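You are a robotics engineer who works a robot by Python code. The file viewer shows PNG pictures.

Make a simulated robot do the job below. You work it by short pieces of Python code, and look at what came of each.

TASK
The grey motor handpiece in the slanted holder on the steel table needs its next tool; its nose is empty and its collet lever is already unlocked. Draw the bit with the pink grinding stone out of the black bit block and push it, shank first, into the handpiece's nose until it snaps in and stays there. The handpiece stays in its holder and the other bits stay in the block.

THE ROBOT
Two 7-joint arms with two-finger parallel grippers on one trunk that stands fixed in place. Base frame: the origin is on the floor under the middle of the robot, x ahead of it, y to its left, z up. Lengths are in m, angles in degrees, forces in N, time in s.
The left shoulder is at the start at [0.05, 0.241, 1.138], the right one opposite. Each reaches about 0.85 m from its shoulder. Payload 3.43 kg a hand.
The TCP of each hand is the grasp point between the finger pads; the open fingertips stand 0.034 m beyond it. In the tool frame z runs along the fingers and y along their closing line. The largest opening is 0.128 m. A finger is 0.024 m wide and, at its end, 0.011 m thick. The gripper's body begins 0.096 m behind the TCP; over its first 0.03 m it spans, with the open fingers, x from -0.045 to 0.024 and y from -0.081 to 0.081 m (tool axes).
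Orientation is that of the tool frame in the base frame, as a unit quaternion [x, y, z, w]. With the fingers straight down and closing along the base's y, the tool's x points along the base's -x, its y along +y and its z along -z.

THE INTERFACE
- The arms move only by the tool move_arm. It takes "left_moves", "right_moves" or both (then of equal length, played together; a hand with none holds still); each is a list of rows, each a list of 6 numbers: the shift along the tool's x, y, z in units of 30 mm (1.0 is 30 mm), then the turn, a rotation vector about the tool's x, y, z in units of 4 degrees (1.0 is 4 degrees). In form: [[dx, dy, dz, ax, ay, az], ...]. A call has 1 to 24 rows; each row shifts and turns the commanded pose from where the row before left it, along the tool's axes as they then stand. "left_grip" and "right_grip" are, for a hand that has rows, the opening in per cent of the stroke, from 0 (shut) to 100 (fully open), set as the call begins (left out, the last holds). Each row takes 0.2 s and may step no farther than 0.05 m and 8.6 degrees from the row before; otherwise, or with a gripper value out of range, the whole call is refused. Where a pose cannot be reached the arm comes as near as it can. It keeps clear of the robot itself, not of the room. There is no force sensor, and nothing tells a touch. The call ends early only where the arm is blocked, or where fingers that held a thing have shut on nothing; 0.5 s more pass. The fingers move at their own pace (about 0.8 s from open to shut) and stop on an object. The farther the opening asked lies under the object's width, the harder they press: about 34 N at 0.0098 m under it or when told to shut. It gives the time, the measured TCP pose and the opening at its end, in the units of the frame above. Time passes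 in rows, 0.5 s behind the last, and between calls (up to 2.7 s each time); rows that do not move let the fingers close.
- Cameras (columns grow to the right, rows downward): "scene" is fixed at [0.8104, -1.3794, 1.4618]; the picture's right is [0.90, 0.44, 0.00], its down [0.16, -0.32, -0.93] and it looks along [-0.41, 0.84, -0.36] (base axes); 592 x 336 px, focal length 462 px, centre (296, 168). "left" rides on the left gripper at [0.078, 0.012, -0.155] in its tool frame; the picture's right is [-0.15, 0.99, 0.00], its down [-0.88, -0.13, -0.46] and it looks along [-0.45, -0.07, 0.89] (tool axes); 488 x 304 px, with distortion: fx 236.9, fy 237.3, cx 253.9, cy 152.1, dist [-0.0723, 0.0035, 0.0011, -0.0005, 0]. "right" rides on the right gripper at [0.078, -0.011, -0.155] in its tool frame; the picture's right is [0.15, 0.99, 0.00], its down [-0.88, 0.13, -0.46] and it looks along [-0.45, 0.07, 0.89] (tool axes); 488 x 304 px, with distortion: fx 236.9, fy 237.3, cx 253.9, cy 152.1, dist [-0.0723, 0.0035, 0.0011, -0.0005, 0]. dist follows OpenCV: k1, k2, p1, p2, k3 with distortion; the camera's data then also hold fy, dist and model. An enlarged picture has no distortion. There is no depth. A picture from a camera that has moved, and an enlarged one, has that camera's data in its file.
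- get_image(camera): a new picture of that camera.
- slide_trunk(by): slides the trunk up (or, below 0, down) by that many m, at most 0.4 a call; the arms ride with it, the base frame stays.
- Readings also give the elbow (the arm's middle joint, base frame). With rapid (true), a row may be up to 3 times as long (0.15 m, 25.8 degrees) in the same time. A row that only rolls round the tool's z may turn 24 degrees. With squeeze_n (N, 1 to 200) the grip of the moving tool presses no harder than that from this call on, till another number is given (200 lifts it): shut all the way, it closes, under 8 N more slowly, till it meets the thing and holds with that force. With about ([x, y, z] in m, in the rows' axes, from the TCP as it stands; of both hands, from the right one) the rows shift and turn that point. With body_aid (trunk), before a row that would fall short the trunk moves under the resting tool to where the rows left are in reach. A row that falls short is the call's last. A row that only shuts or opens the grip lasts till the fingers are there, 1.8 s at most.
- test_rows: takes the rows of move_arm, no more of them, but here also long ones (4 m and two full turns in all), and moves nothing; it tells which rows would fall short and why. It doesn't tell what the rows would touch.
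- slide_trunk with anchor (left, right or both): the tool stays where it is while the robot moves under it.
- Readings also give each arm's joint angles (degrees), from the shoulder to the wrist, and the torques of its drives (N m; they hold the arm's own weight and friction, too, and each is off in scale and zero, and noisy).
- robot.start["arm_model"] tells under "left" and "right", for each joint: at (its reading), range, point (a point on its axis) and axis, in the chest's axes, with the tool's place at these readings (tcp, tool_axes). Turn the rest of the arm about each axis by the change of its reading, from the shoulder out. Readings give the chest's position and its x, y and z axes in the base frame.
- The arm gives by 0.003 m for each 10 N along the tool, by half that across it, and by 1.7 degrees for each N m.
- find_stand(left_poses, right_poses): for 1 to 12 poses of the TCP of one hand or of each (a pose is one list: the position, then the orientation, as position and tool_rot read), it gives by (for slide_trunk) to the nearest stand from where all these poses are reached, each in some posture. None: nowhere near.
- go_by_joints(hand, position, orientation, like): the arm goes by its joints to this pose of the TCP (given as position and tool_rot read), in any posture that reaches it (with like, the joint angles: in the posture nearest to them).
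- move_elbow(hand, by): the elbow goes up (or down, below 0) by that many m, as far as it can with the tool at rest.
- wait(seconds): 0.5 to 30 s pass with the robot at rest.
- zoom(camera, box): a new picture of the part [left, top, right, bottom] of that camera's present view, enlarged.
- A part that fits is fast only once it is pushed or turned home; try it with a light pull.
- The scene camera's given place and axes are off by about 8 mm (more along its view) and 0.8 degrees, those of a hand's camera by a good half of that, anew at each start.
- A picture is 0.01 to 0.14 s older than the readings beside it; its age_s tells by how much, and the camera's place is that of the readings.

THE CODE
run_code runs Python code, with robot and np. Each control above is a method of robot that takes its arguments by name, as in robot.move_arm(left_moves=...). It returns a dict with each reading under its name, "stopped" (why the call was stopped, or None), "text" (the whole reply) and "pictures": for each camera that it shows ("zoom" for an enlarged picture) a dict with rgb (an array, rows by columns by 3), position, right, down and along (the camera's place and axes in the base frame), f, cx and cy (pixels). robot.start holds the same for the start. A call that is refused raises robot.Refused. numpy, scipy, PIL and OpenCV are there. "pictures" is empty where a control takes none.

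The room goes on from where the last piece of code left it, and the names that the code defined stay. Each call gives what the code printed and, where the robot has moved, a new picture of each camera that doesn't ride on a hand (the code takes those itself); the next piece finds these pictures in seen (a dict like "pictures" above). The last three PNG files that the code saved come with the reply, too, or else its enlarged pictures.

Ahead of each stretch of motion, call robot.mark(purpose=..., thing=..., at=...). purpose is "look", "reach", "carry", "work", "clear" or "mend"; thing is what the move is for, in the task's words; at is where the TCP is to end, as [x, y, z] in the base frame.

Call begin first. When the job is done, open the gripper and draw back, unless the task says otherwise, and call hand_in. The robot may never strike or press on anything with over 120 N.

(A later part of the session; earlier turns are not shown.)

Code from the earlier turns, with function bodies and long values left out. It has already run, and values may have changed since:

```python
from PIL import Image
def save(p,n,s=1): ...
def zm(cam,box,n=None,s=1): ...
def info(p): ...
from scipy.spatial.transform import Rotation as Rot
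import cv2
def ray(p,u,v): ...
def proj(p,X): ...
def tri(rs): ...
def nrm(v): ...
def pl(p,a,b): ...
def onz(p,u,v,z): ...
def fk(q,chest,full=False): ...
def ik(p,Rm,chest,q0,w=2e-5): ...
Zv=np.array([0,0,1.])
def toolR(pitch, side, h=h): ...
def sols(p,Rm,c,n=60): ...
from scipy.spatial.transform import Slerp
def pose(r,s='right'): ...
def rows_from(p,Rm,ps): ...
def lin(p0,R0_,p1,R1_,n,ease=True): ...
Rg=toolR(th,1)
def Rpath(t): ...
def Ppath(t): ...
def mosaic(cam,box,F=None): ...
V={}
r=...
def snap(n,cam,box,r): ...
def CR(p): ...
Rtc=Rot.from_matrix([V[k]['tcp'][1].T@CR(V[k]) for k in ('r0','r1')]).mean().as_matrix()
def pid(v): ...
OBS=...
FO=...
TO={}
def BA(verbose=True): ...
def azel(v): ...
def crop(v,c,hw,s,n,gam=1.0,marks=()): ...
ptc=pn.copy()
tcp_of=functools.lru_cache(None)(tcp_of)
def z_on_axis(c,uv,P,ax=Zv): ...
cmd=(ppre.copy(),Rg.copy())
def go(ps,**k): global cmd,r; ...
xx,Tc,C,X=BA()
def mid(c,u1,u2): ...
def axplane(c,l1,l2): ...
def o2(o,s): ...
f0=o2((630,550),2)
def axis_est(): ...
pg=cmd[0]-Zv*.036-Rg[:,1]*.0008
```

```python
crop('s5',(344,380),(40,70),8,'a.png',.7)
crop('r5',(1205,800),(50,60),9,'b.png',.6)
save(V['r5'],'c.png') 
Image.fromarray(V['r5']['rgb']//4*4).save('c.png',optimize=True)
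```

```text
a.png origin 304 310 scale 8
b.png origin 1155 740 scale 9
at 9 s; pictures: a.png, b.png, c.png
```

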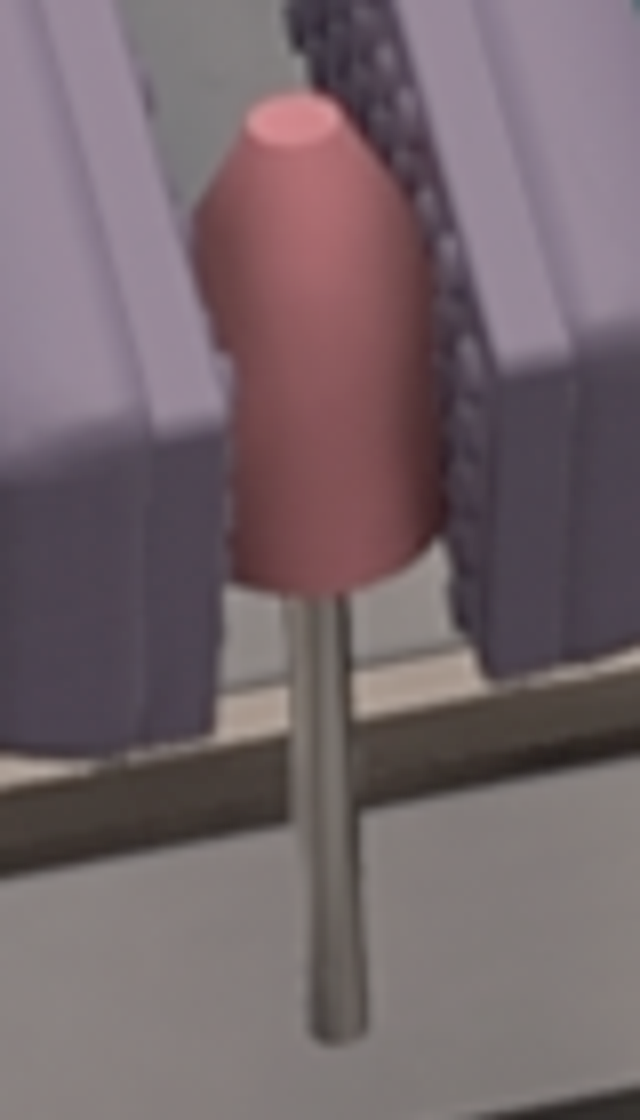

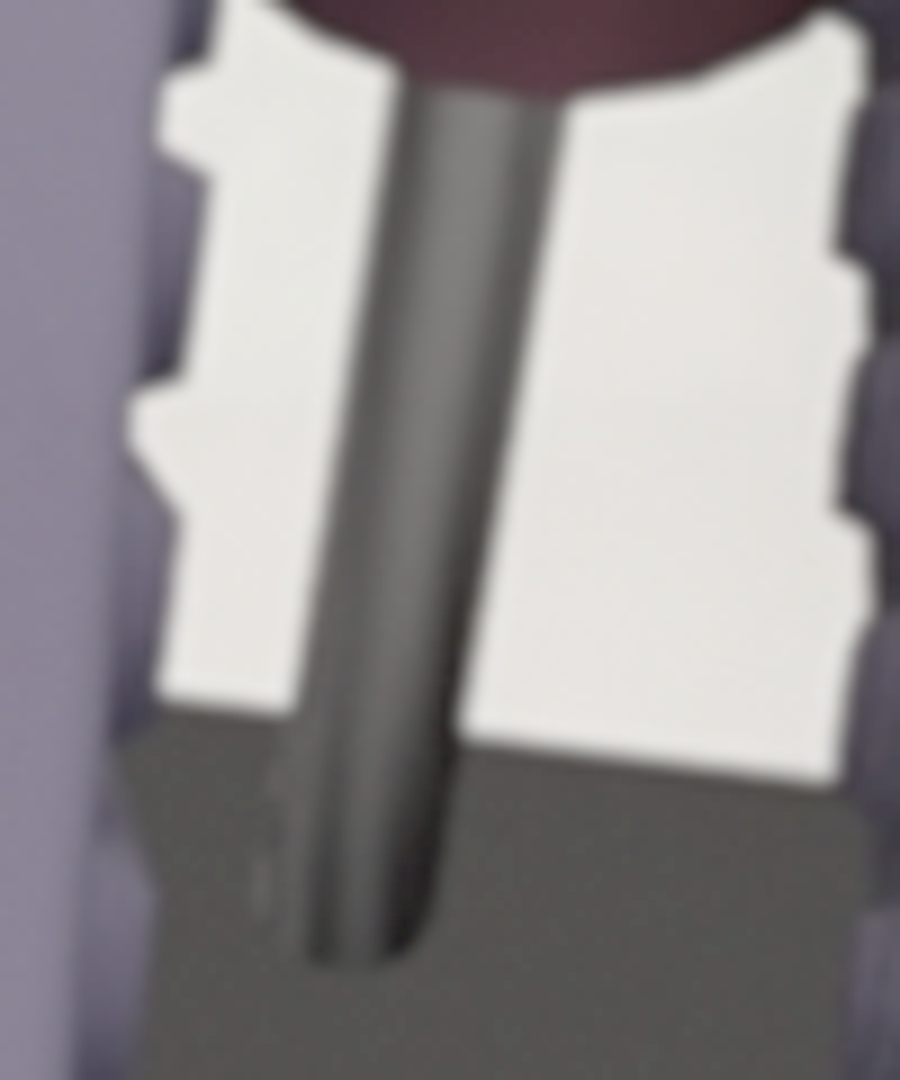

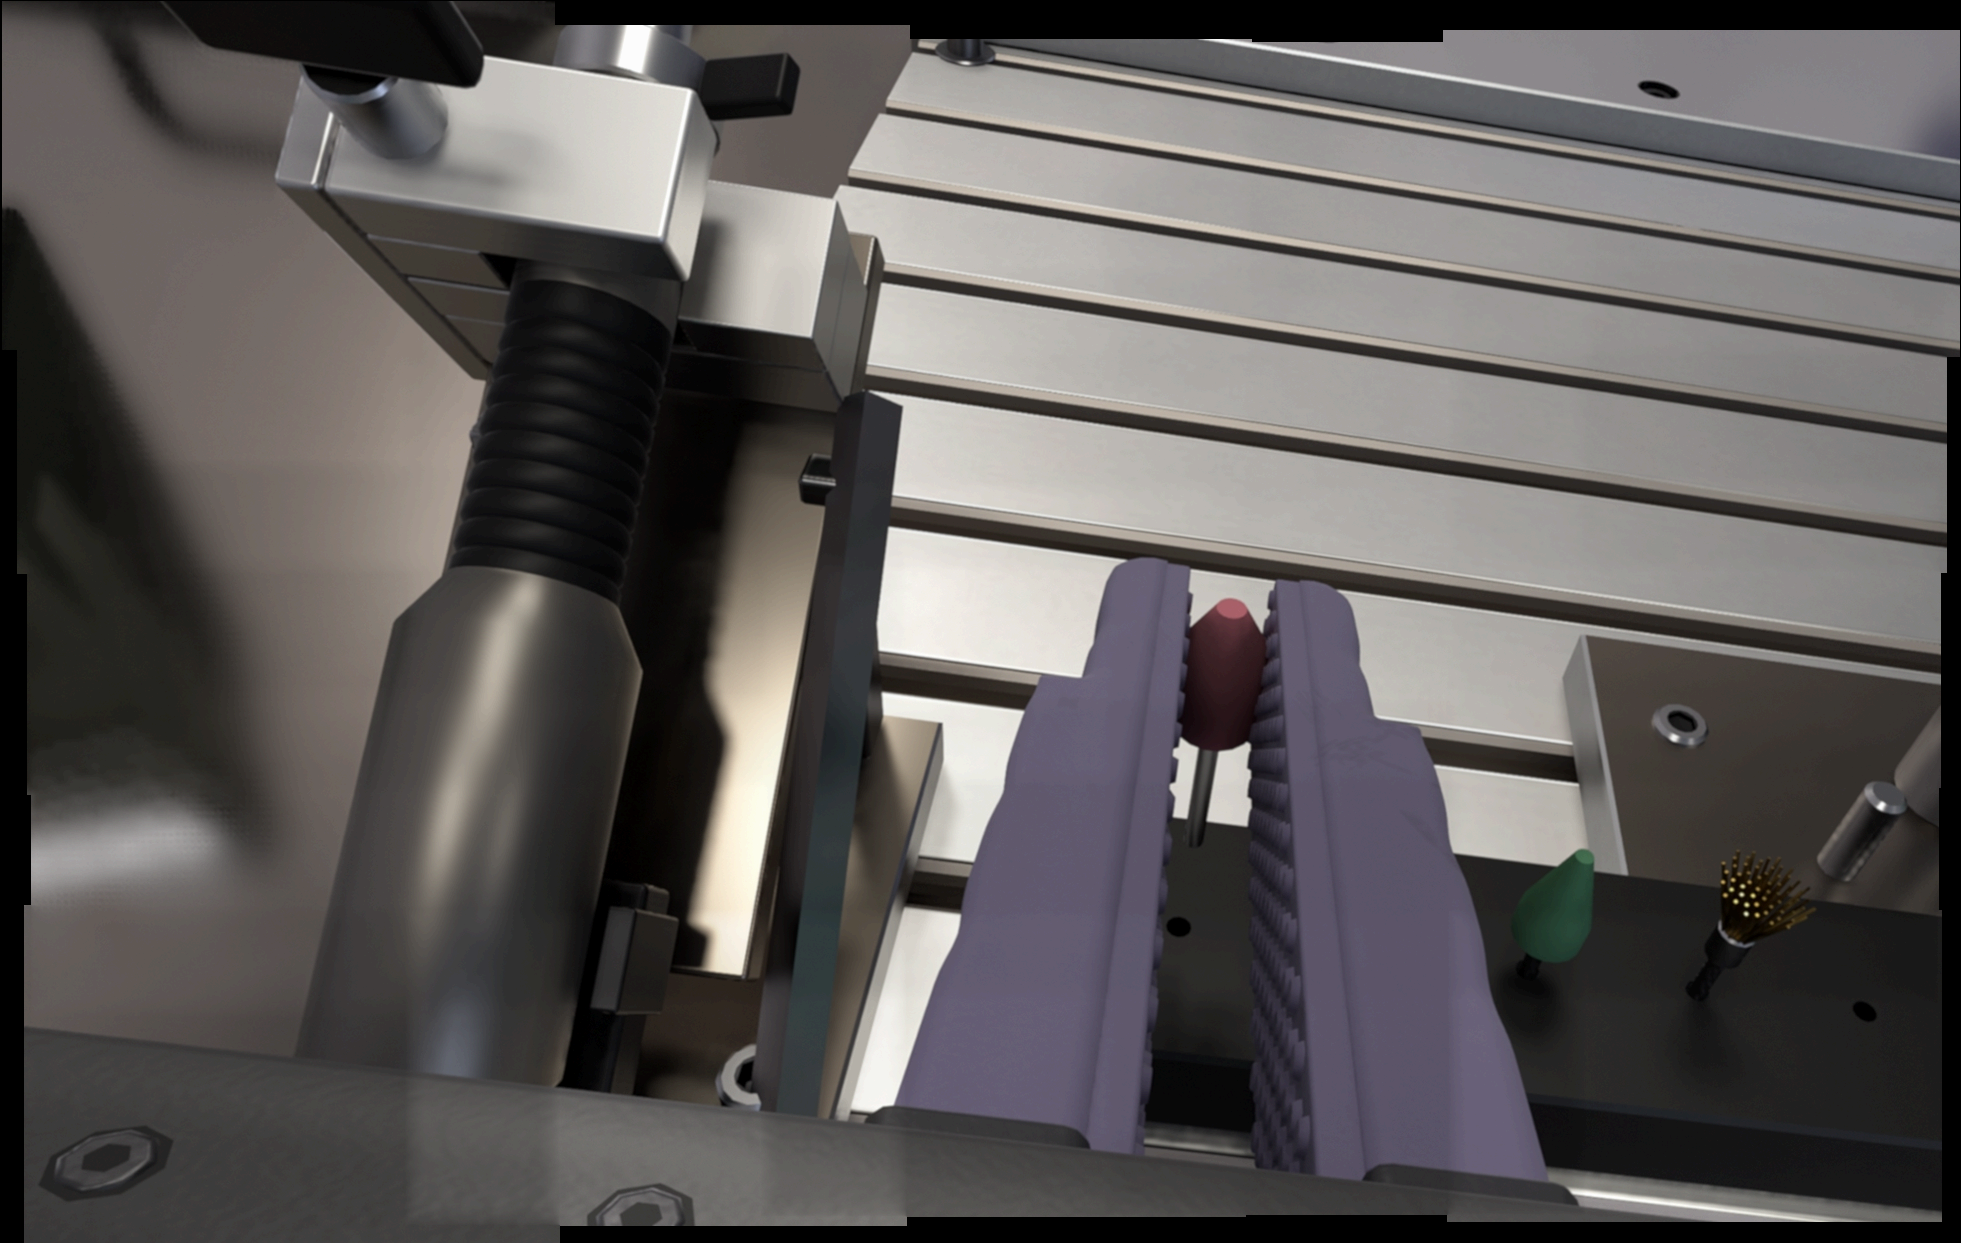

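```python
for n,uv in dict(bush=(1681,723),pin=(1886,797),pl2=(1585,635),hole=(1864.5,1011.5),green=(1584.5,856),c1=(694,91),c2=(664,239),c3=(836,200),c4=(812,338),hb=(942,723)).items(): OBS[n]['r5']=uv
OBS['phole']={'s5':(349,491.3),'r5':(1178.5,927)}
FO[(1,-1)].update(r5=(1190,567),s5=(304+498/8,310+372/8));FO[(1,1)].update(r5=(1277,580),s5=(304+223/8,310+422/8))
TO['sc1']['s5']=(132.7,78);TO['sc2']['s5']=(195.7,68);TO['sc3']['s5']=(345.5,45);TO['sc4']['s5']=(406,35.7)
TO['top']={'s5':(304+293/8,310+120/8),'r5':(1232,608.5)};TO['tip']={'s5':(346.25,438.6),'r5':(1193.6,840.5)}
xx,Tc,C,X=BA()
st=nrm(X['tip']-X['top']);print(X['top'],X['tip'],np.linalg.norm(X['tip']-X['top']),st,np.degrees(np.arctan2(-st[0],st[2])))
print(X['nose'],X['phole'],X['pink'])
axis_est()
nC=axplane(C['r3'],((310,555),(199,998)),((609,648),(543,970)));nA=axplane(C['r0'],(f0(575,327),f0(872,102)),(f0(735,472),f0(1008,258)))
d=nrm(np.cross(nA,nC));print(azel(d*np.sign(d[2])))
def dirv(az,el): az,el=np.radians([az,el]);return np.array([np.cos(az)*np.cos(el),np.sin(az)*np.cos(el),np.sin(el)])
a=dirv(-45.5,32.8);hh=nrm([a[0],a[1],0]);rw=np.cross(Zv,hh);up=np.cross(a,rw);N=X['nose']
def Rins(a,st):
    R_=toolR(13,1,hh);v=np.cross(R_@st,-a);return Rot.from_rotvec(v).as_matrix()@R_
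Ri=Rins(a,st);tip=X['tip']
T0=cmd[0]+cmd[1]@tip;T3=N+a*.022
B=[T0,T0+Zv*.09+hh*.04,N+a*.06-rw*.05+Zv*.01,T3]
sl=Slerp([0,1],Rot.from_matrix([cmd[1],Ri]));ps=[]
for t in np.arange(1,17)/16:
    t=.5*t+.5*(3*t*t-2*t**3);Tt=(1-t)**3*B[0]+3*t*(1-t)**2*B[1]+3*t*t*(1-t)*B[2]+t**3*B[3];Rm=sl(t).as_matrix();ps.append((Tt-Rm@tip,Rm))
    print(np.array([a,rw,up])@(Tt-N))
print(robot.test_rows(right_moves=rows_from(*cmd,ps+[(ps[-1][0]-a*.05,Ri),(ps[-1][0]+Zv*.05,Ri)]))['text'])
```

```text
scene [-0.0069  0.0018 -0.0018] [0.009  0.1419 0.1753] hand [-0.0016  0.0024  0.0011] [-0.3944 -0.0172 -0.0651] finger [-0.0003  0.0009  0.0002]
[[ 0.074   0.0953 -0.0284  0.0509 -0.0323 -0.0161]
 [ 0.2947  0.1205  0.106  -0.0572  0.0571 -0.031 ]
 [-0.2866 -0.1063  0.1236 -0.0114  0.0005  0.0443]
 [ 0.0866  0.0022  0.0943  0.0312 -0.0308 -0.0231]
 [-0.1644 -0.1143 -0.3657  0.0292 -0.0324  0.0614]]
rms 0.4738931623259295 []
[ 0.0121 -0.0002  0.0195] [-0.033   0.0002  0.036 ] 0.04798508922663265 [-0.9389  0.0089  0.344 ] 69.88103502502209
[ 0.4389 -0.6554  0.9573] [ 0.3174 -0.6654  0.8514] [ 0.3174 -0.6655  0.8834]
(np.float64(-45.63), np.float64(33.42))
(np.float64(-45.73), np.float64(32.53))
(np.float64(-45.13), np.float64(32.51))
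(np.float64(-45.45), np.float64(32.52))
(np.float64(-45.4), np.float64(33.01))
(np.float64(-45.6), np.float64(33.74))
[-0.1008 -0.0934 -0.0216]
[-0.0891 -0.0927 -0.0152]
[-0.0752 -0.0911 -0.0086]
[-0.0597 -0.0885 -0.0026]
[-0.0433 -0.0846  0.0024]
[-0.0268 -0.0795  0.0062]
[-0.011  -0.0731  0.0086]
[ 0.0032 -0.0655  0.0098]
[ 0.0151 -0.0571  0.0098]
[ 0.0242 -0.048   0.0089]
[ 0.0301 -0.0387  0.0074]
[ 0.0328 -0.0294  0.0057]
[ 0.0326 -0.0205  0.0039]
[ 0.0301 -0.0124  0.0023]
[ 0.0263 -0.0055  0.001 ]
[ 0.022 -0.     0.   ]
every row is in reach
at 9 s; pictures: scene
```

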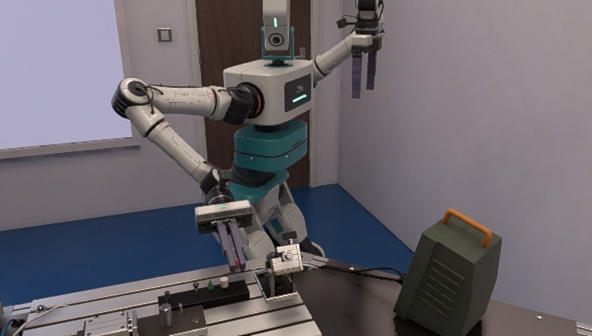

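```python
T3=N+a*.014
B=[T0,T0+Zv*.09+hh*.04,N+a*.062-rw*.035+Zv*.008,T3];ps=[]
for t in np.arange(1,17)/16:
    t=min(1,.5*t+.5*(3*t*t-2*t**3));Tt=(1-t)**3*B[0]+3*t*(1-t)**2*B[1]+3*t*t*(1-t)*B[2]+t**3*B[3];Rm=sl(t).as_matrix();ps.append((Tt-Rm@tip,Rm))
print(np.array([np.array([a,rw,up])@(p+Rm@tip-N) for p,Rm in ps[4:12]]))
robot.mark(purpose='carry',thing='bit with the pink grinding stone',at=[float(x) for x in ps[-1][0]])
go(ps)
snap('r6','right',[130,60,370,225],r);V['r6']['cmd']=cmd;snap('s6','scene',[240,165,345,290],r)
save(V['r6'],'a.png');save(V['s6'],'b.png',2)
```

```text
[[-0.0433 -0.0822  0.0021]
 [-0.0269 -0.076   0.0058]
 [-0.0113 -0.0684  0.0081]
 [ 0.0025 -0.0599  0.0091]
 [ 0.014  -0.0507  0.009 ]
 [ 0.0224 -0.0414  0.0081]
 [ 0.0274 -0.0322  0.0067]
 [ 0.0291 -0.0236  0.005 ]]
stopped None t 13.1 cmd [ 0.4641 -0.6813  1.0072] read [0.4645, -0.6793, 1.0084] rot err [0.41 0.12 0.04] w 0.0105 
 q [-35.0, 122.8, 7.0, 54.5, 126.6, -69.9, -159.0] tq [14.56, 13.78, 3.71, -4.7, -0.06, 0.2, -0.01] chest [-0.0005, 0.0004, 1.1382]
r6 (1005, 1468, 3) 758.0 563.0
s6 (749, 627, 3) 335.0 19.0
at 13 s; pictures: scene, a.png, b.png
```

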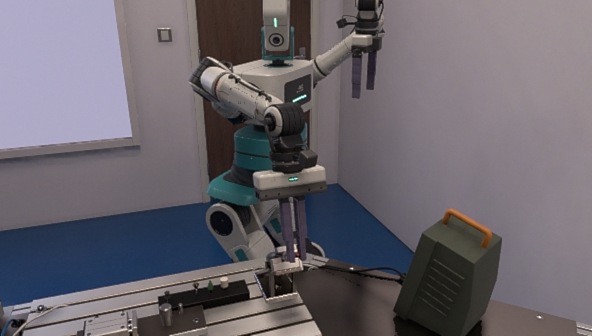

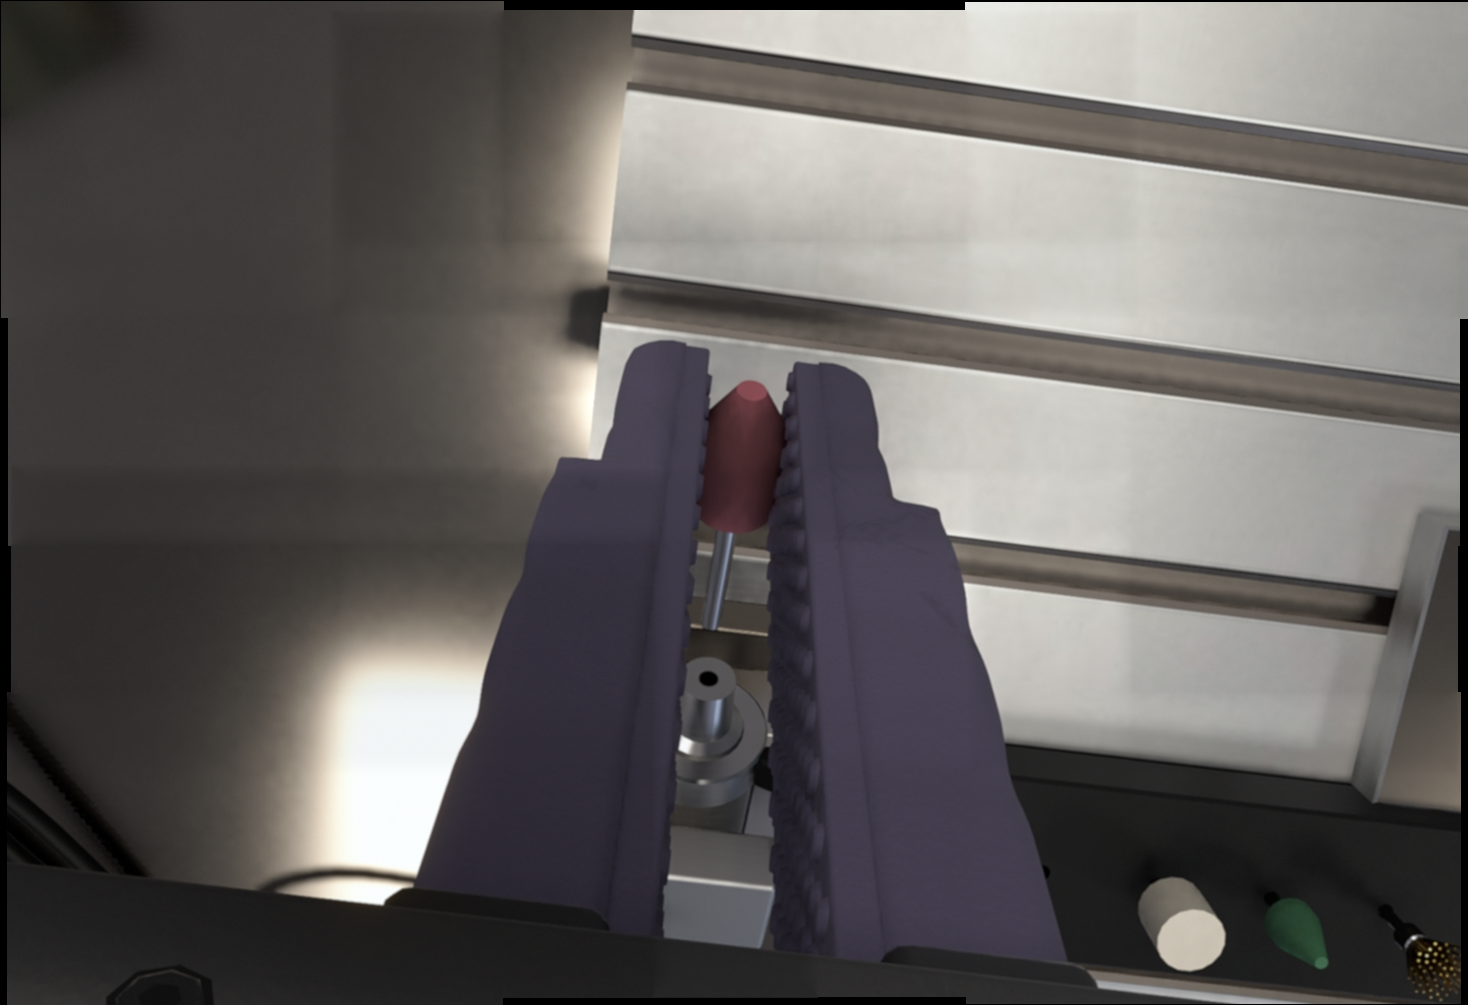

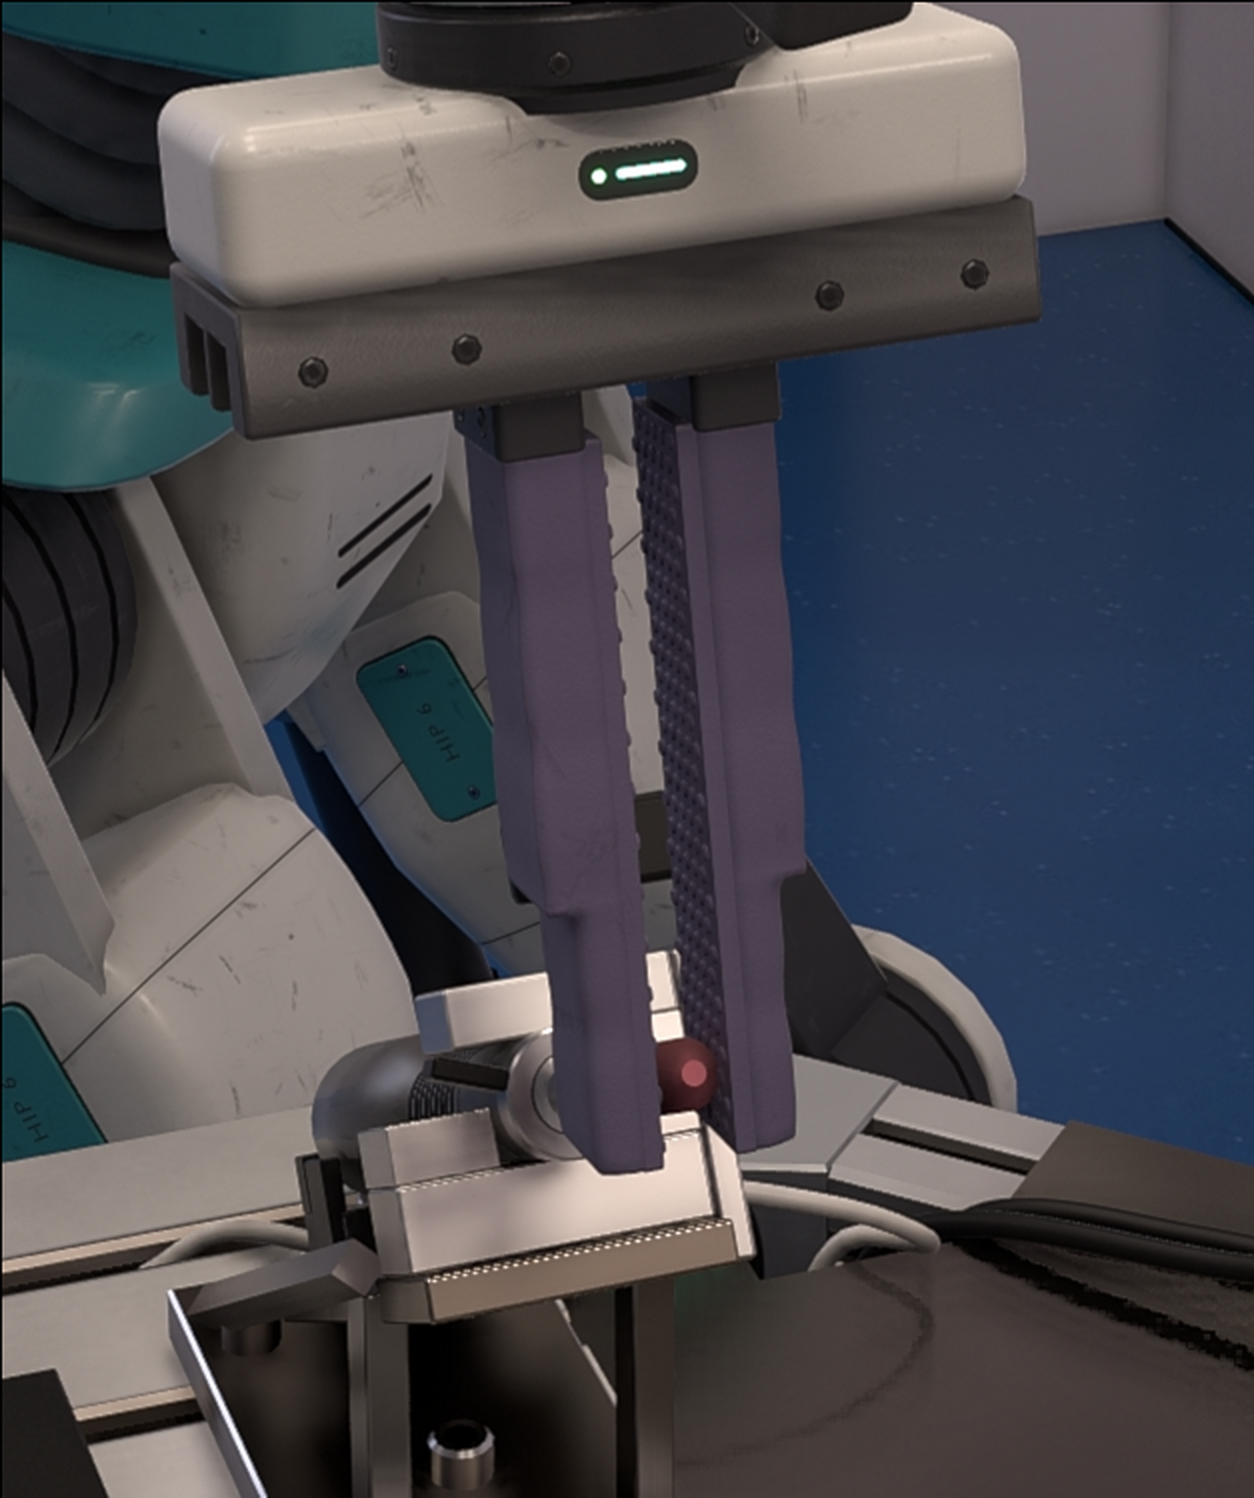

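```python
crop('r6',(715,660),(50,65),8,'a.png',.7)
crop('s6',(345,545),(55,50),8,'b.png',.6)
def blob(v,c,hw,fn):
    x0,y0=int(c[0]-hw),int(c[1]-hw);A=fn(V[v]['rgb'][y0:y0+2*hw,x0:x0+2*hw].astype(np.float32))
    A=cv2.resize(A,None,fx=8,fy=8,interpolation=cv2.INTER_CUBIC);yy,xx_=np.mgrid[:A.shape[0],:A.shape[1]];rr=np.hypot(xx_-(c[0]-x0)*8,yy-(c[1]-y0)*8)
    t=(np.median(A[rr<16])+np.median(A[(rr>hw*8*.8)&(rr<hw*8)]))/2;m=(A>t)&(rr<hw*8)
    n,lab=cv2.connectedComponents(m.astype(np.uint8));m=lab==lab[int((c[1]-y0)*8),int((c[0]-x0)*8)]
    return (x0+(xx_[m].mean()+.5)/8,y0+(yy[m].mean()+.5)/8),np.sqrt(m.sum()/np.pi)/8
red=lambda A:A[...,0]-A[...,1]
print(blob('r6',(709,678),14,lambda A:-A.mean(2)),blob('s6',(346.5,536.5),9,lambda A:A[...,0]),blob('r6',(751,390),20,red),blob('r5',(1232,608),20,red))
```

```text
a.png origin 665 595 scale 8
b.png origin 290 495 scale 8
((np.float64(708.5766245487365), np.float64(678.8164981949459)), np.float64(8.29965353535682)) ((np.float64(346.94348989298453), np.float64(536.4428507728894)), np.float64(6.467449921053795)) ((np.float64(750.6075613812229), np.float64(395.53699964121563)), np.float64(16.014160072658548)) ((np.float64(1230.942834186803), np.float64(610.0904878113831)), np.float64(13.655762790264962))
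at 13 s; pictures: a.png, b.png
```

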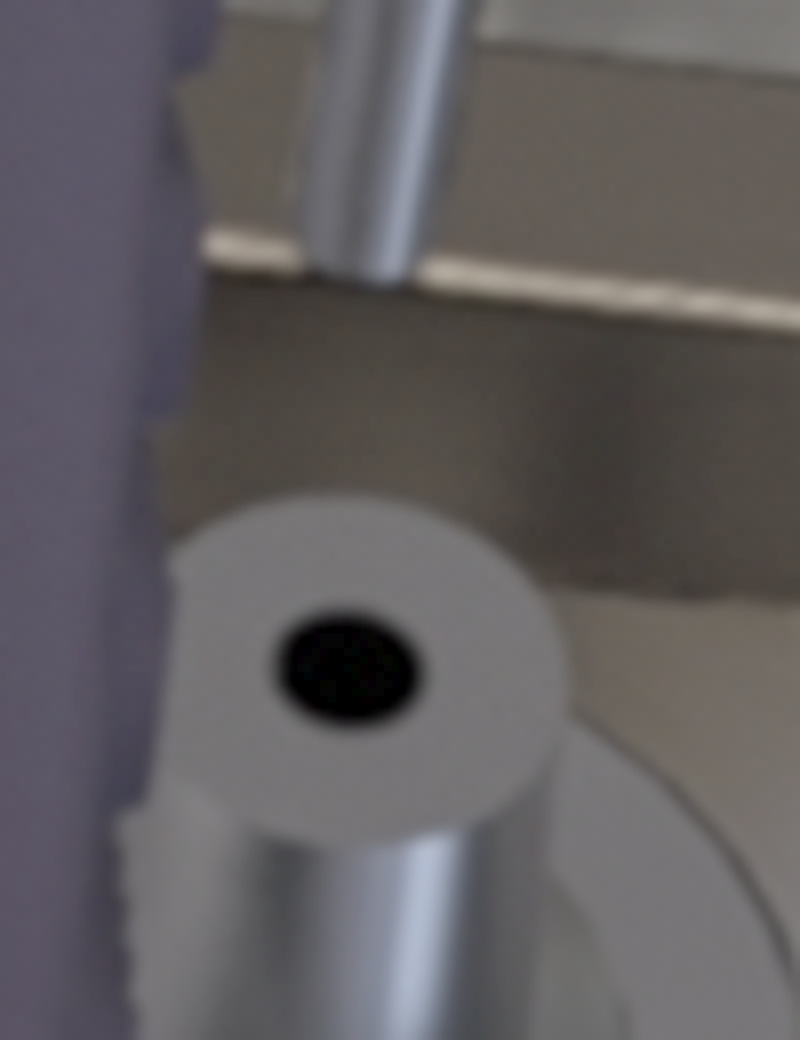

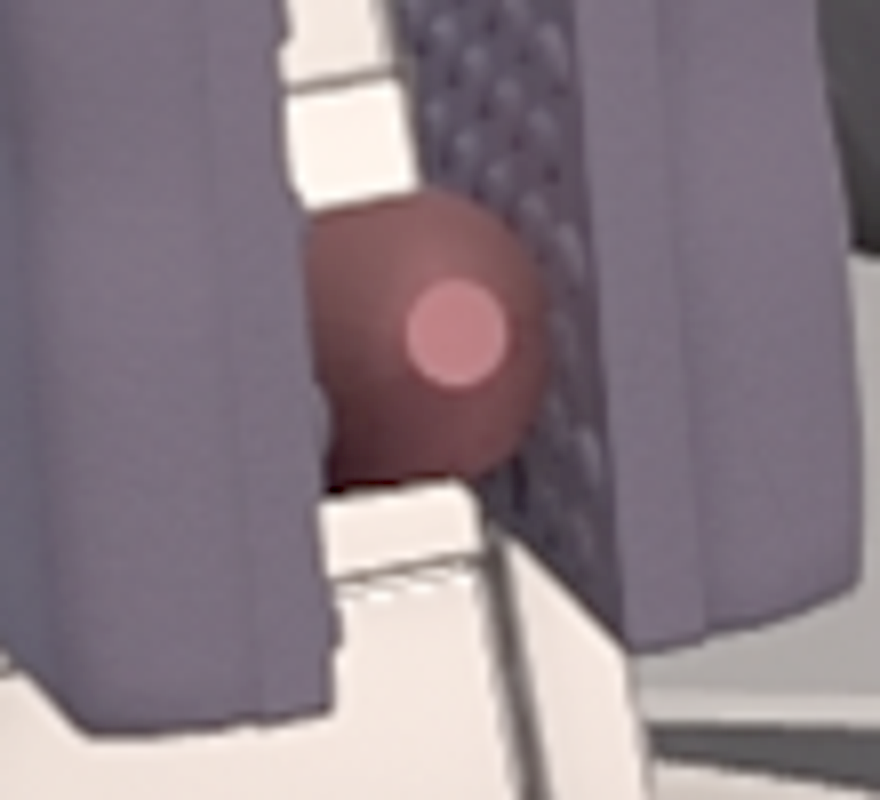

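```python
OBS['nose']['r6']=(708.6,678.8);OBS['nose']['s0']=blob('s0',(954,215.8),8,lambda A:-A.mean(2))[0];print(OBS['nose'])
OBS['nose']['r0']=f0(81,850)
OBS['white']['r6']=(1191,940);OBS['green']['r6']=(1321,962.5);OBS['pl1']['r6']=(1374,801);OBS['pl2']['r6']=(1448,530)
TO['top']['s6']=(347.1,536.5);TO['top']['r6']=(751,390.5);TO['tip']['r6']=(711.3,622.8)
for k,uv in zip(('sc1','sc2','sc3','sc4'),((313,372),(466.5,350),(829,296),(974.5,273.5))): TO[k]['s6']=(uv[0]/2,uv[1]/2)
FO[(1,-1)].update(r6=(709,349),s6=(290+624/8,495+654/8));FO[(1,1)].update(r6=(796,362),s6=(290+332/8,495+714/8))
xx,Tc,C,X=BA();axis_est()
def report(i):
    p,Rm=Tc[i];F=np.array([a,rw,up]);st=nrm(X['tip']-X['top'])
    print('tip a,rw,up mm',1000*F@(p+Rm@X['tip']-X['nose']),'top',1000*F@(p+Rm@X['top']-X['nose']),'bit axis',azel(-Rm@st))
    print('nose',X['nose'],'tcp-cmd',1000*F@(p-cmd[0]),'tip',X['tip'],'top',X['top'],st)
report('6')
```

```text
{'s0': (np.float64(953.9988982371794), np.float64(215.8070579594017)), 'r0': (670, 976), 'r6': (708.6, 678.8)}
scene [-0.0062  0.0039 -0.0012] [-0.0616  0.0511  0.2094] hand [-0.0019  0.0025  0.0011] [-0.2949 -0.0224 -0.1376] finger [-0.0003  0.0009  0.0003]
[[ 0.0265  0.0442 -0.1008  0.0683 -0.055  -0.0251]
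 [ 0.2177  0.321   0.2025 -0.048   0.0967 -0.046 ]
 [-0.427  -0.0709  0.2768 -0.0182  0.0057  0.0341]
 [-0.026  -0.036   0.2514  0.0213 -0.0262 -0.0325]
 [-0.2941 -0.0756 -0.2173  0.0216 -0.0234  0.047 ]
 [ 0.6353 -0.1358 -0.5341  0.0117 -0.1848  0.0468]]
rms 0.5383709604213703 [(('pl1', 's0'), array([ 1.1, -2. ])), (('pl1', 'r6'), array([ 2.3, -2.1]))]
(np.float64(-45.52), np.float64(33.48))
(np.float64(-45.62), np.float64(32.57))
(np.float64(-45.01), np.float64(32.55))
(np.float64(-45.35), np.float64(32.57))
(np.float64(-45.29), np.float64(33.07))
tip a,rw,up mm [14.0724  0.8812 -0.0815] top [61.9834  0.7231  0.0644] bit axis (np.float64(-45.73), np.float64(32.97))
nose [ 0.4385 -0.6551  0.9573] tcp-cmd [-0.5469  0.5036  0.4153] tip [-0.0329  0.0002  0.036 ] top [ 0.0121 -0.0002  0.0195] [-0.9392  0.0078  0.3434]
at 13 s; pictures: none, as the robot has not moved
```

```python
tgt=cmd[0]-a*.012-rw*.00088+up*.00008
robot.mark(purpose='carry',thing='bit with the pink grinding stone',at=[float(x) for x in tgt])
go(lin(*cmd,tgt,cmd[1],4))
def look(i):
    snap('r'+i,'right',[130,60,370,225],r);V['r'+i]['cmd']=cmd;snap('s'+i,'scene',[240,165,345,290],r)
look('7')
crop('r7',(715,630),(50,65),8,'a.png',.7);save(V['s7'],'b.png',2);save(V['r7'],'c.png')
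```

```text
stopped None t 14.2 cmd [ 0.4563 -0.6746  1.0008] read [0.457, -0.6756, 0.9997] rot err [-0.13 -0.01 -0.12] w 0.0105 
 q [-31.9, 121.9, 4.9, 58.8, 124.4, -68.7, -156.8] tq [13.35, 13.61, 4.01, -5.01, -0.03, 0.25, -0.04] chest [-0.0006, 0.0005, 1.1382]
r7 (1005, 1468, 3) 758.0 563.0
s7 (749, 627, 3) 335.0 19.0
a.png origin 665 565 scale 8
at 14 s; pictures: scene, a.png, b.png, c.png
```

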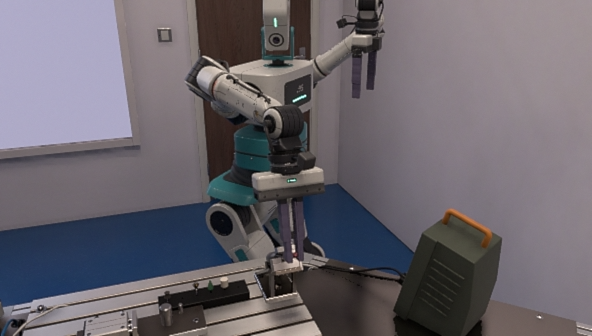

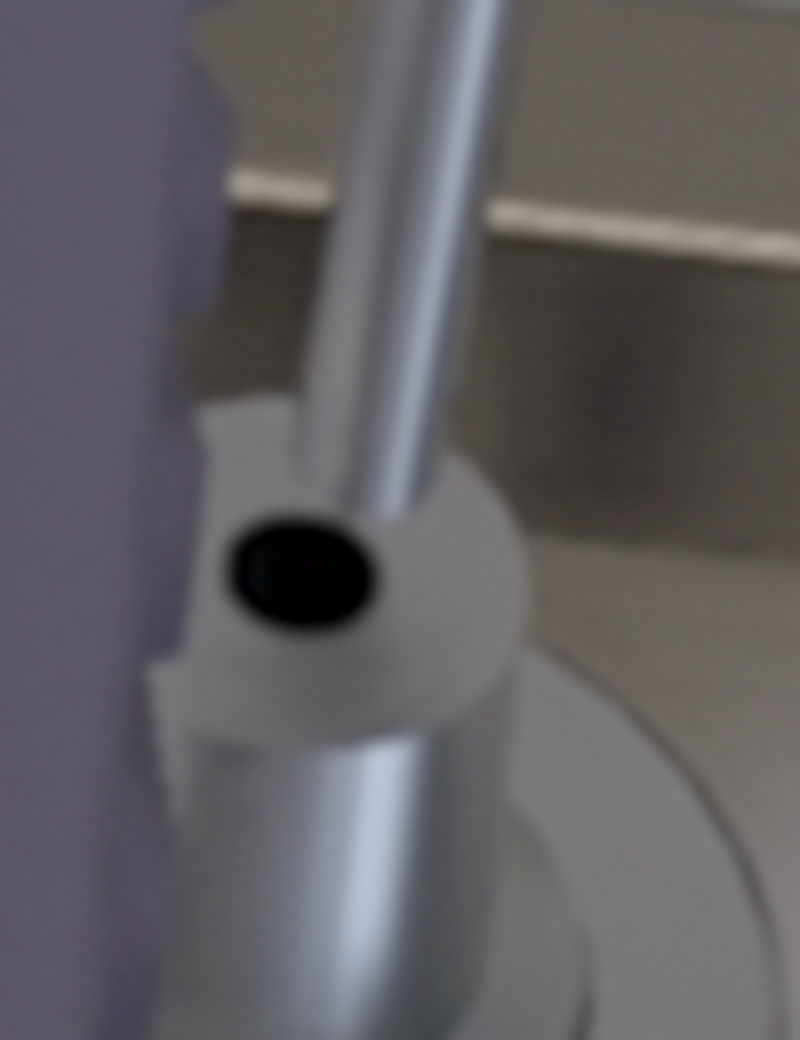

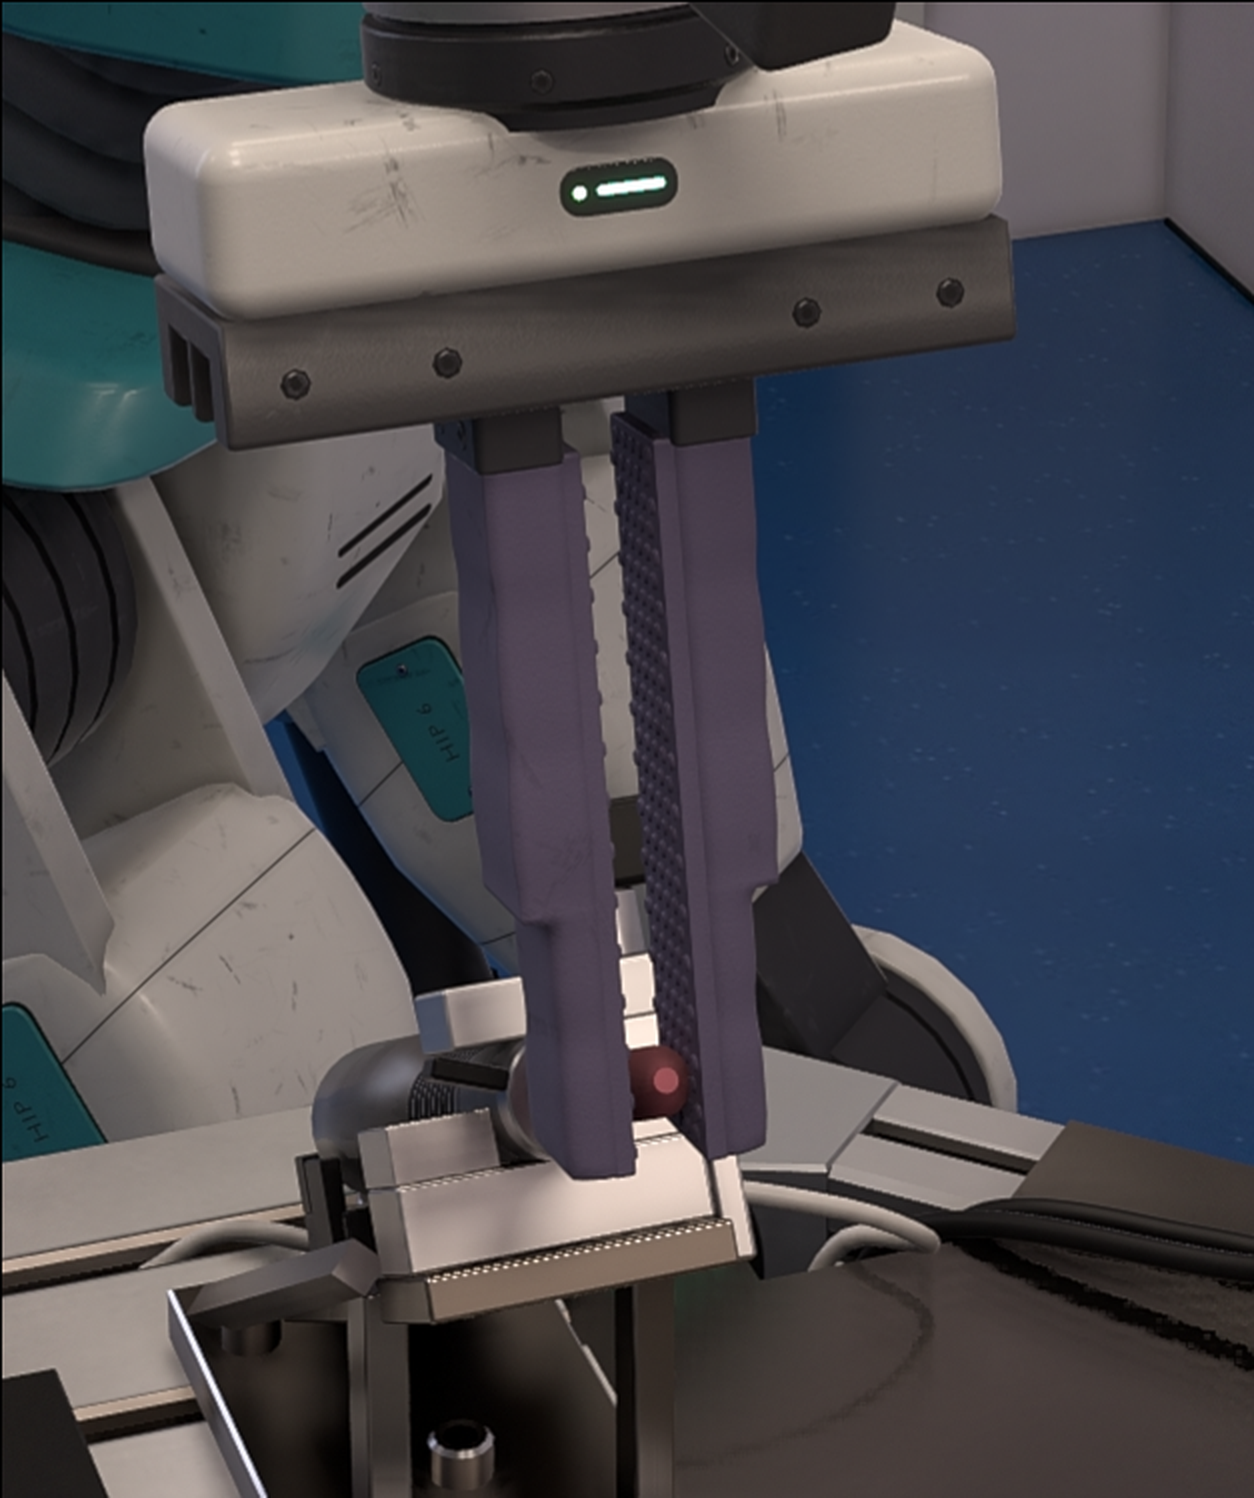

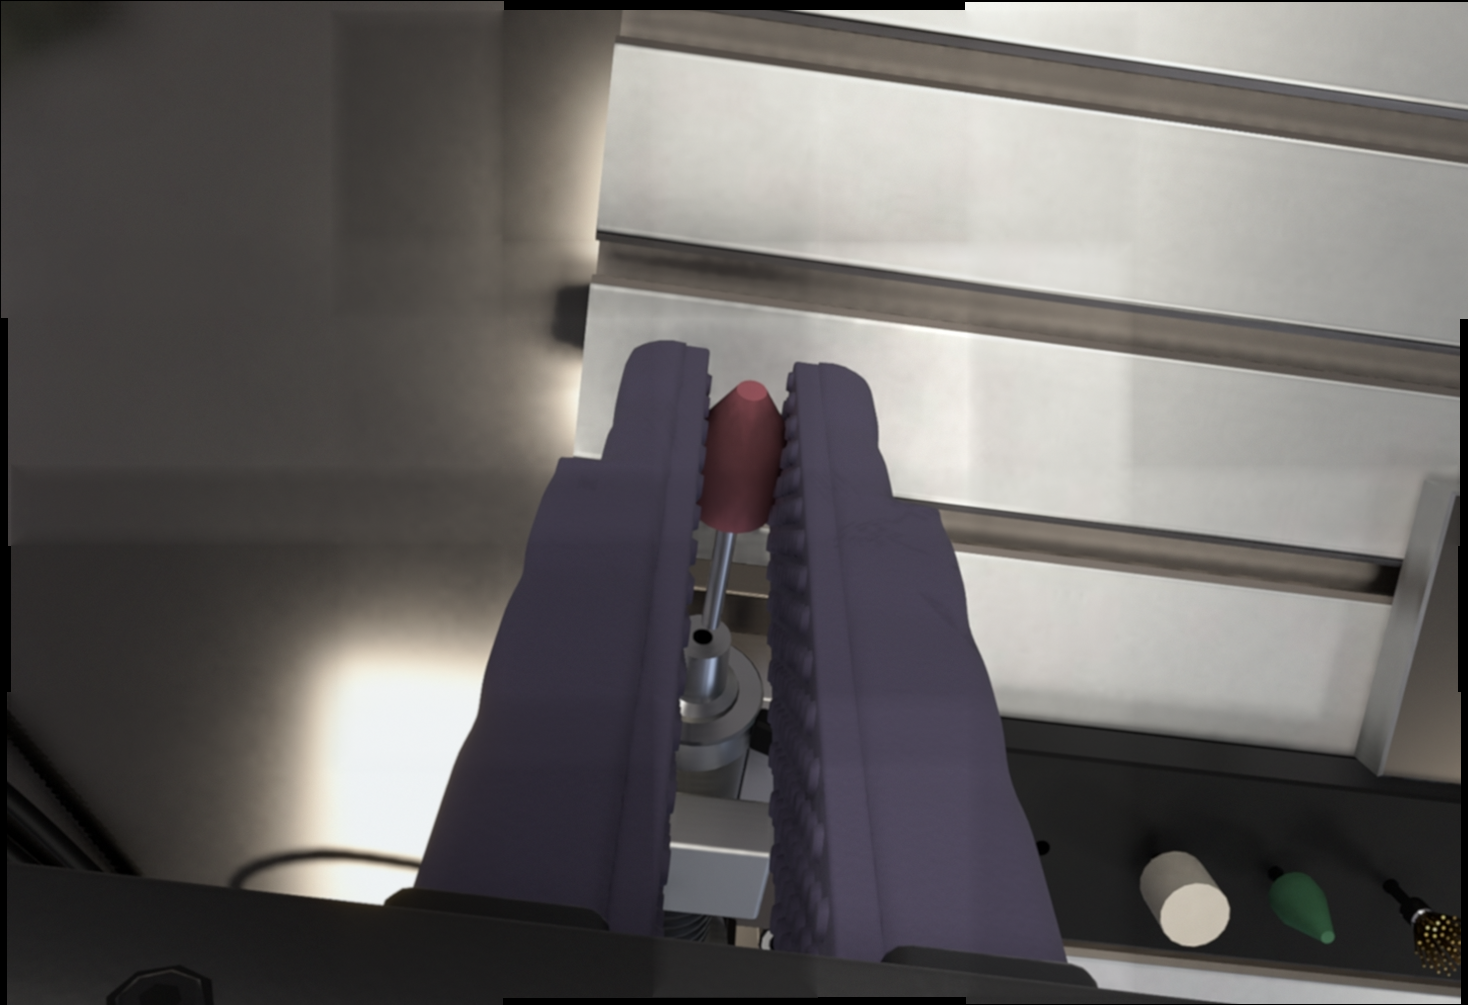

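```python
def track(v0,uv,v1,hw=14,sr=70,guess=None):
    g=lambda v:cv2.cvtColor(V[v]['rgb'],cv2.COLOR_RGB2GRAY).astype(np.float32)
    x,y=int(round(uv[0])),int(round(uv[1]));T=g(v0)[y-hw:y+hw,x-hw:x+hw];gx,gy=(x,y) if guess is None else map(int,guess)
    x0,y0=max(0,gx-hw-sr),max(0,gy-hw-sr);S=cv2.matchTemplate(g(v1)[y0:gy+hw+sr,x0:gx+hw+sr],T,cv2.TM_CCOEFF_NORMED)
    j,i=np.unravel_index(S[1:-1,1:-1].argmax(),S[1:-1,1:-1].shape);j+=1;i+=1
    sp=lambda a,b,c:.5*(a-c)/(a-2*b+c)
    return (float(x0+i+hw+sp(*S[j,i-1:i+2])+uv[0]-x),float(y0+j+hw+sp(*S[j-1:j+2,i])+uv[1]-y)),float(S[j,i])
def addobs(i,ref='6',nose=True):
    p,Rm=tcp_of(i);P=p+Rm@(ptc+xx[6:9]);Rc=Rm@Rtc@Rot.from_rotvec(xx[9:12]).as_matrix()
    c=dict(position=P,right=Rc[:,0],down=Rc[:,1],along=Rc[:,2],f=1400.,cx=V['r'+i]['cx'],cy=V['r'+i]['cy'])
    for n,hw in (('nose',10),('white',38),('green',12),('pl1',14)):
        if n=='nose' and not nose: continue
        uv,s=track('r'+ref,OBS[n]['r'+ref],'r'+i,hw,14,proj(c,X[n]));OBS[n]['r'+i]=uv;print(n,np.round(uv,1),round(s,2),end='; ')
    for n in ('sc1','sc2','sc3','sc4','top'):
        uv,s=track('s'+ref,TO[n]['s'+ref],'s'+i,10,10,proj(C['s'+ref],p+Rm@X[n]));TO[n]['s'+i]=uv;print(n,np.round(uv,1),round(s,2),end='; ')
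    print()
addobs('7');print(blob('r7',(703,637),13,lambda A:-A.mean(2)))
TO['tip']['r7']=(665+369/8,565+463/8);TO['top']['r7']=(751,390.5)
xx,Tc,C,X=BA();report('7');report('6')
```

```text
nose [702.8 637. ] 0.98; white [1194.8  915. ] 0.99; green [1327.2  937. ] 0.99; pl1 [1379.   774.1] 1.0; sc1 [147.7 192.1] 0.98; sc2 [223.6 181.9] 0.96; sc3 [403.2 156.5] 0.92; sc4 [475.1 145.9] 0.97; top [333.2 540. ] 0.98; 
((np.float64(702.8202660001338), np.float64(637.0325812545977)), np.float64(8.623811266004129))
scene [-0.0057  0.0043 -0.0017] [-0.0296  0.0191  0.238 ] hand [-0.002   0.0024  0.0008] [-0.272   0.0083 -0.1421] finger [-0.0002  0.0009 -0.    ]
[[ 0.0084  0.0964 -0.1256  0.0734 -0.0413 -0.0339]
 [ 0.2746  0.4156  0.161  -0.0395  0.1015 -0.0487]
 [-0.4018 -0.0309  0.2687 -0.0102  0.0052  0.0362]
 [-0.0052 -0.0131  0.2515  0.0294 -0.0241 -0.0293]
 [-0.2653 -0.0359 -0.228   0.0296 -0.0228  0.0482]
 [ 0.6117  0.0354 -0.8354  0.0425 -0.1346  0.0184]
 [-0.0652 -0.6039  0.1257 -0.0588 -0.0077  0.06  ]]
rms 0.5559427014555752 [(('pl1', 's0'), array([ 1.7, -3. ])), (('pl1', 'r0'), array([ 3.5, -1.2]))]
tip a,rw,up mm [ 3.1786 -1.0145 -0.4574] top [51.0859 -0.9553 -0.4299] bit axis (np.float64(-45.42), np.float64(32.83))
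nose [ 0.4384 -0.6549  0.9573] tcp-cmd [ 0.3319 -0.0639 -0.2829] tip [-0.0329  0.0001  0.0357] top [ 0.0121 -0.0002  0.0192] [-0.9391  0.0073  0.3436]
tip a,rw,up mm [14.0599  0.9304 -0.0894] top [61.9667  0.7351  0.02  ] bit axis (np.float64(-45.78), np.float64(32.93))
nose [ 0.4384 -0.6549  0.9573] tcp-cmd [11.1734  1.4867  0.1572] tip [-0.0329  0.0001  0.0357] top [ 0.0121 -0.0002  0.0192] [-0.9391  0.0073  0.3436]
at 14 s; pictures: none, as the robot has not moved
```

```python
tgt=cmd[0]-a*.002+rw*.0008+up*.00045
robot.mark(purpose='carry',thing='bit with the pink grinding stone',at=[float(x) for x in tgt])
go(lin(*cmd,tgt,cmd[1],2))
look('8');addobs('8')
crop('r8',(715,630),(50,65),8,'a.png',.7)
```

```text
stopped None t 14.9 cmd [ 0.4556 -0.6727  1.0001] read [0.4561, -0.6734, 1.0003] rot err [-0.13 -0.01 -0.12] w 0.0105 
 q [-31.5, 121.9, 4.7, 59.5, 124.2, -68.6, -156.3] tq [12.74, 14.57, 4.26, -4.67, -0.01, 0.21, 0.0] chest [-0.0005, 0.0005, 1.1382]
r8 (1005, 1468, 3) 758.0 563.0
s8 (749, 627, 3) 335.0 19.0
nose [710.6 632.1] 0.64; white [1201.4  909.8] 0.99; green [1334.1  931.6] 1.0; pl1 [1385.   768.6] 1.0; sc1 [148.9 190.7] 0.93; sc2 [224.9 180.3] 0.94; sc3 [403.9 155.3] 0.94; sc4 [475.8 144.8] 0.96; top [334.  538.2] 0.99; 
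a.png origin 665 565 scale 8
at 15 s; pictures: scene, a.png
```

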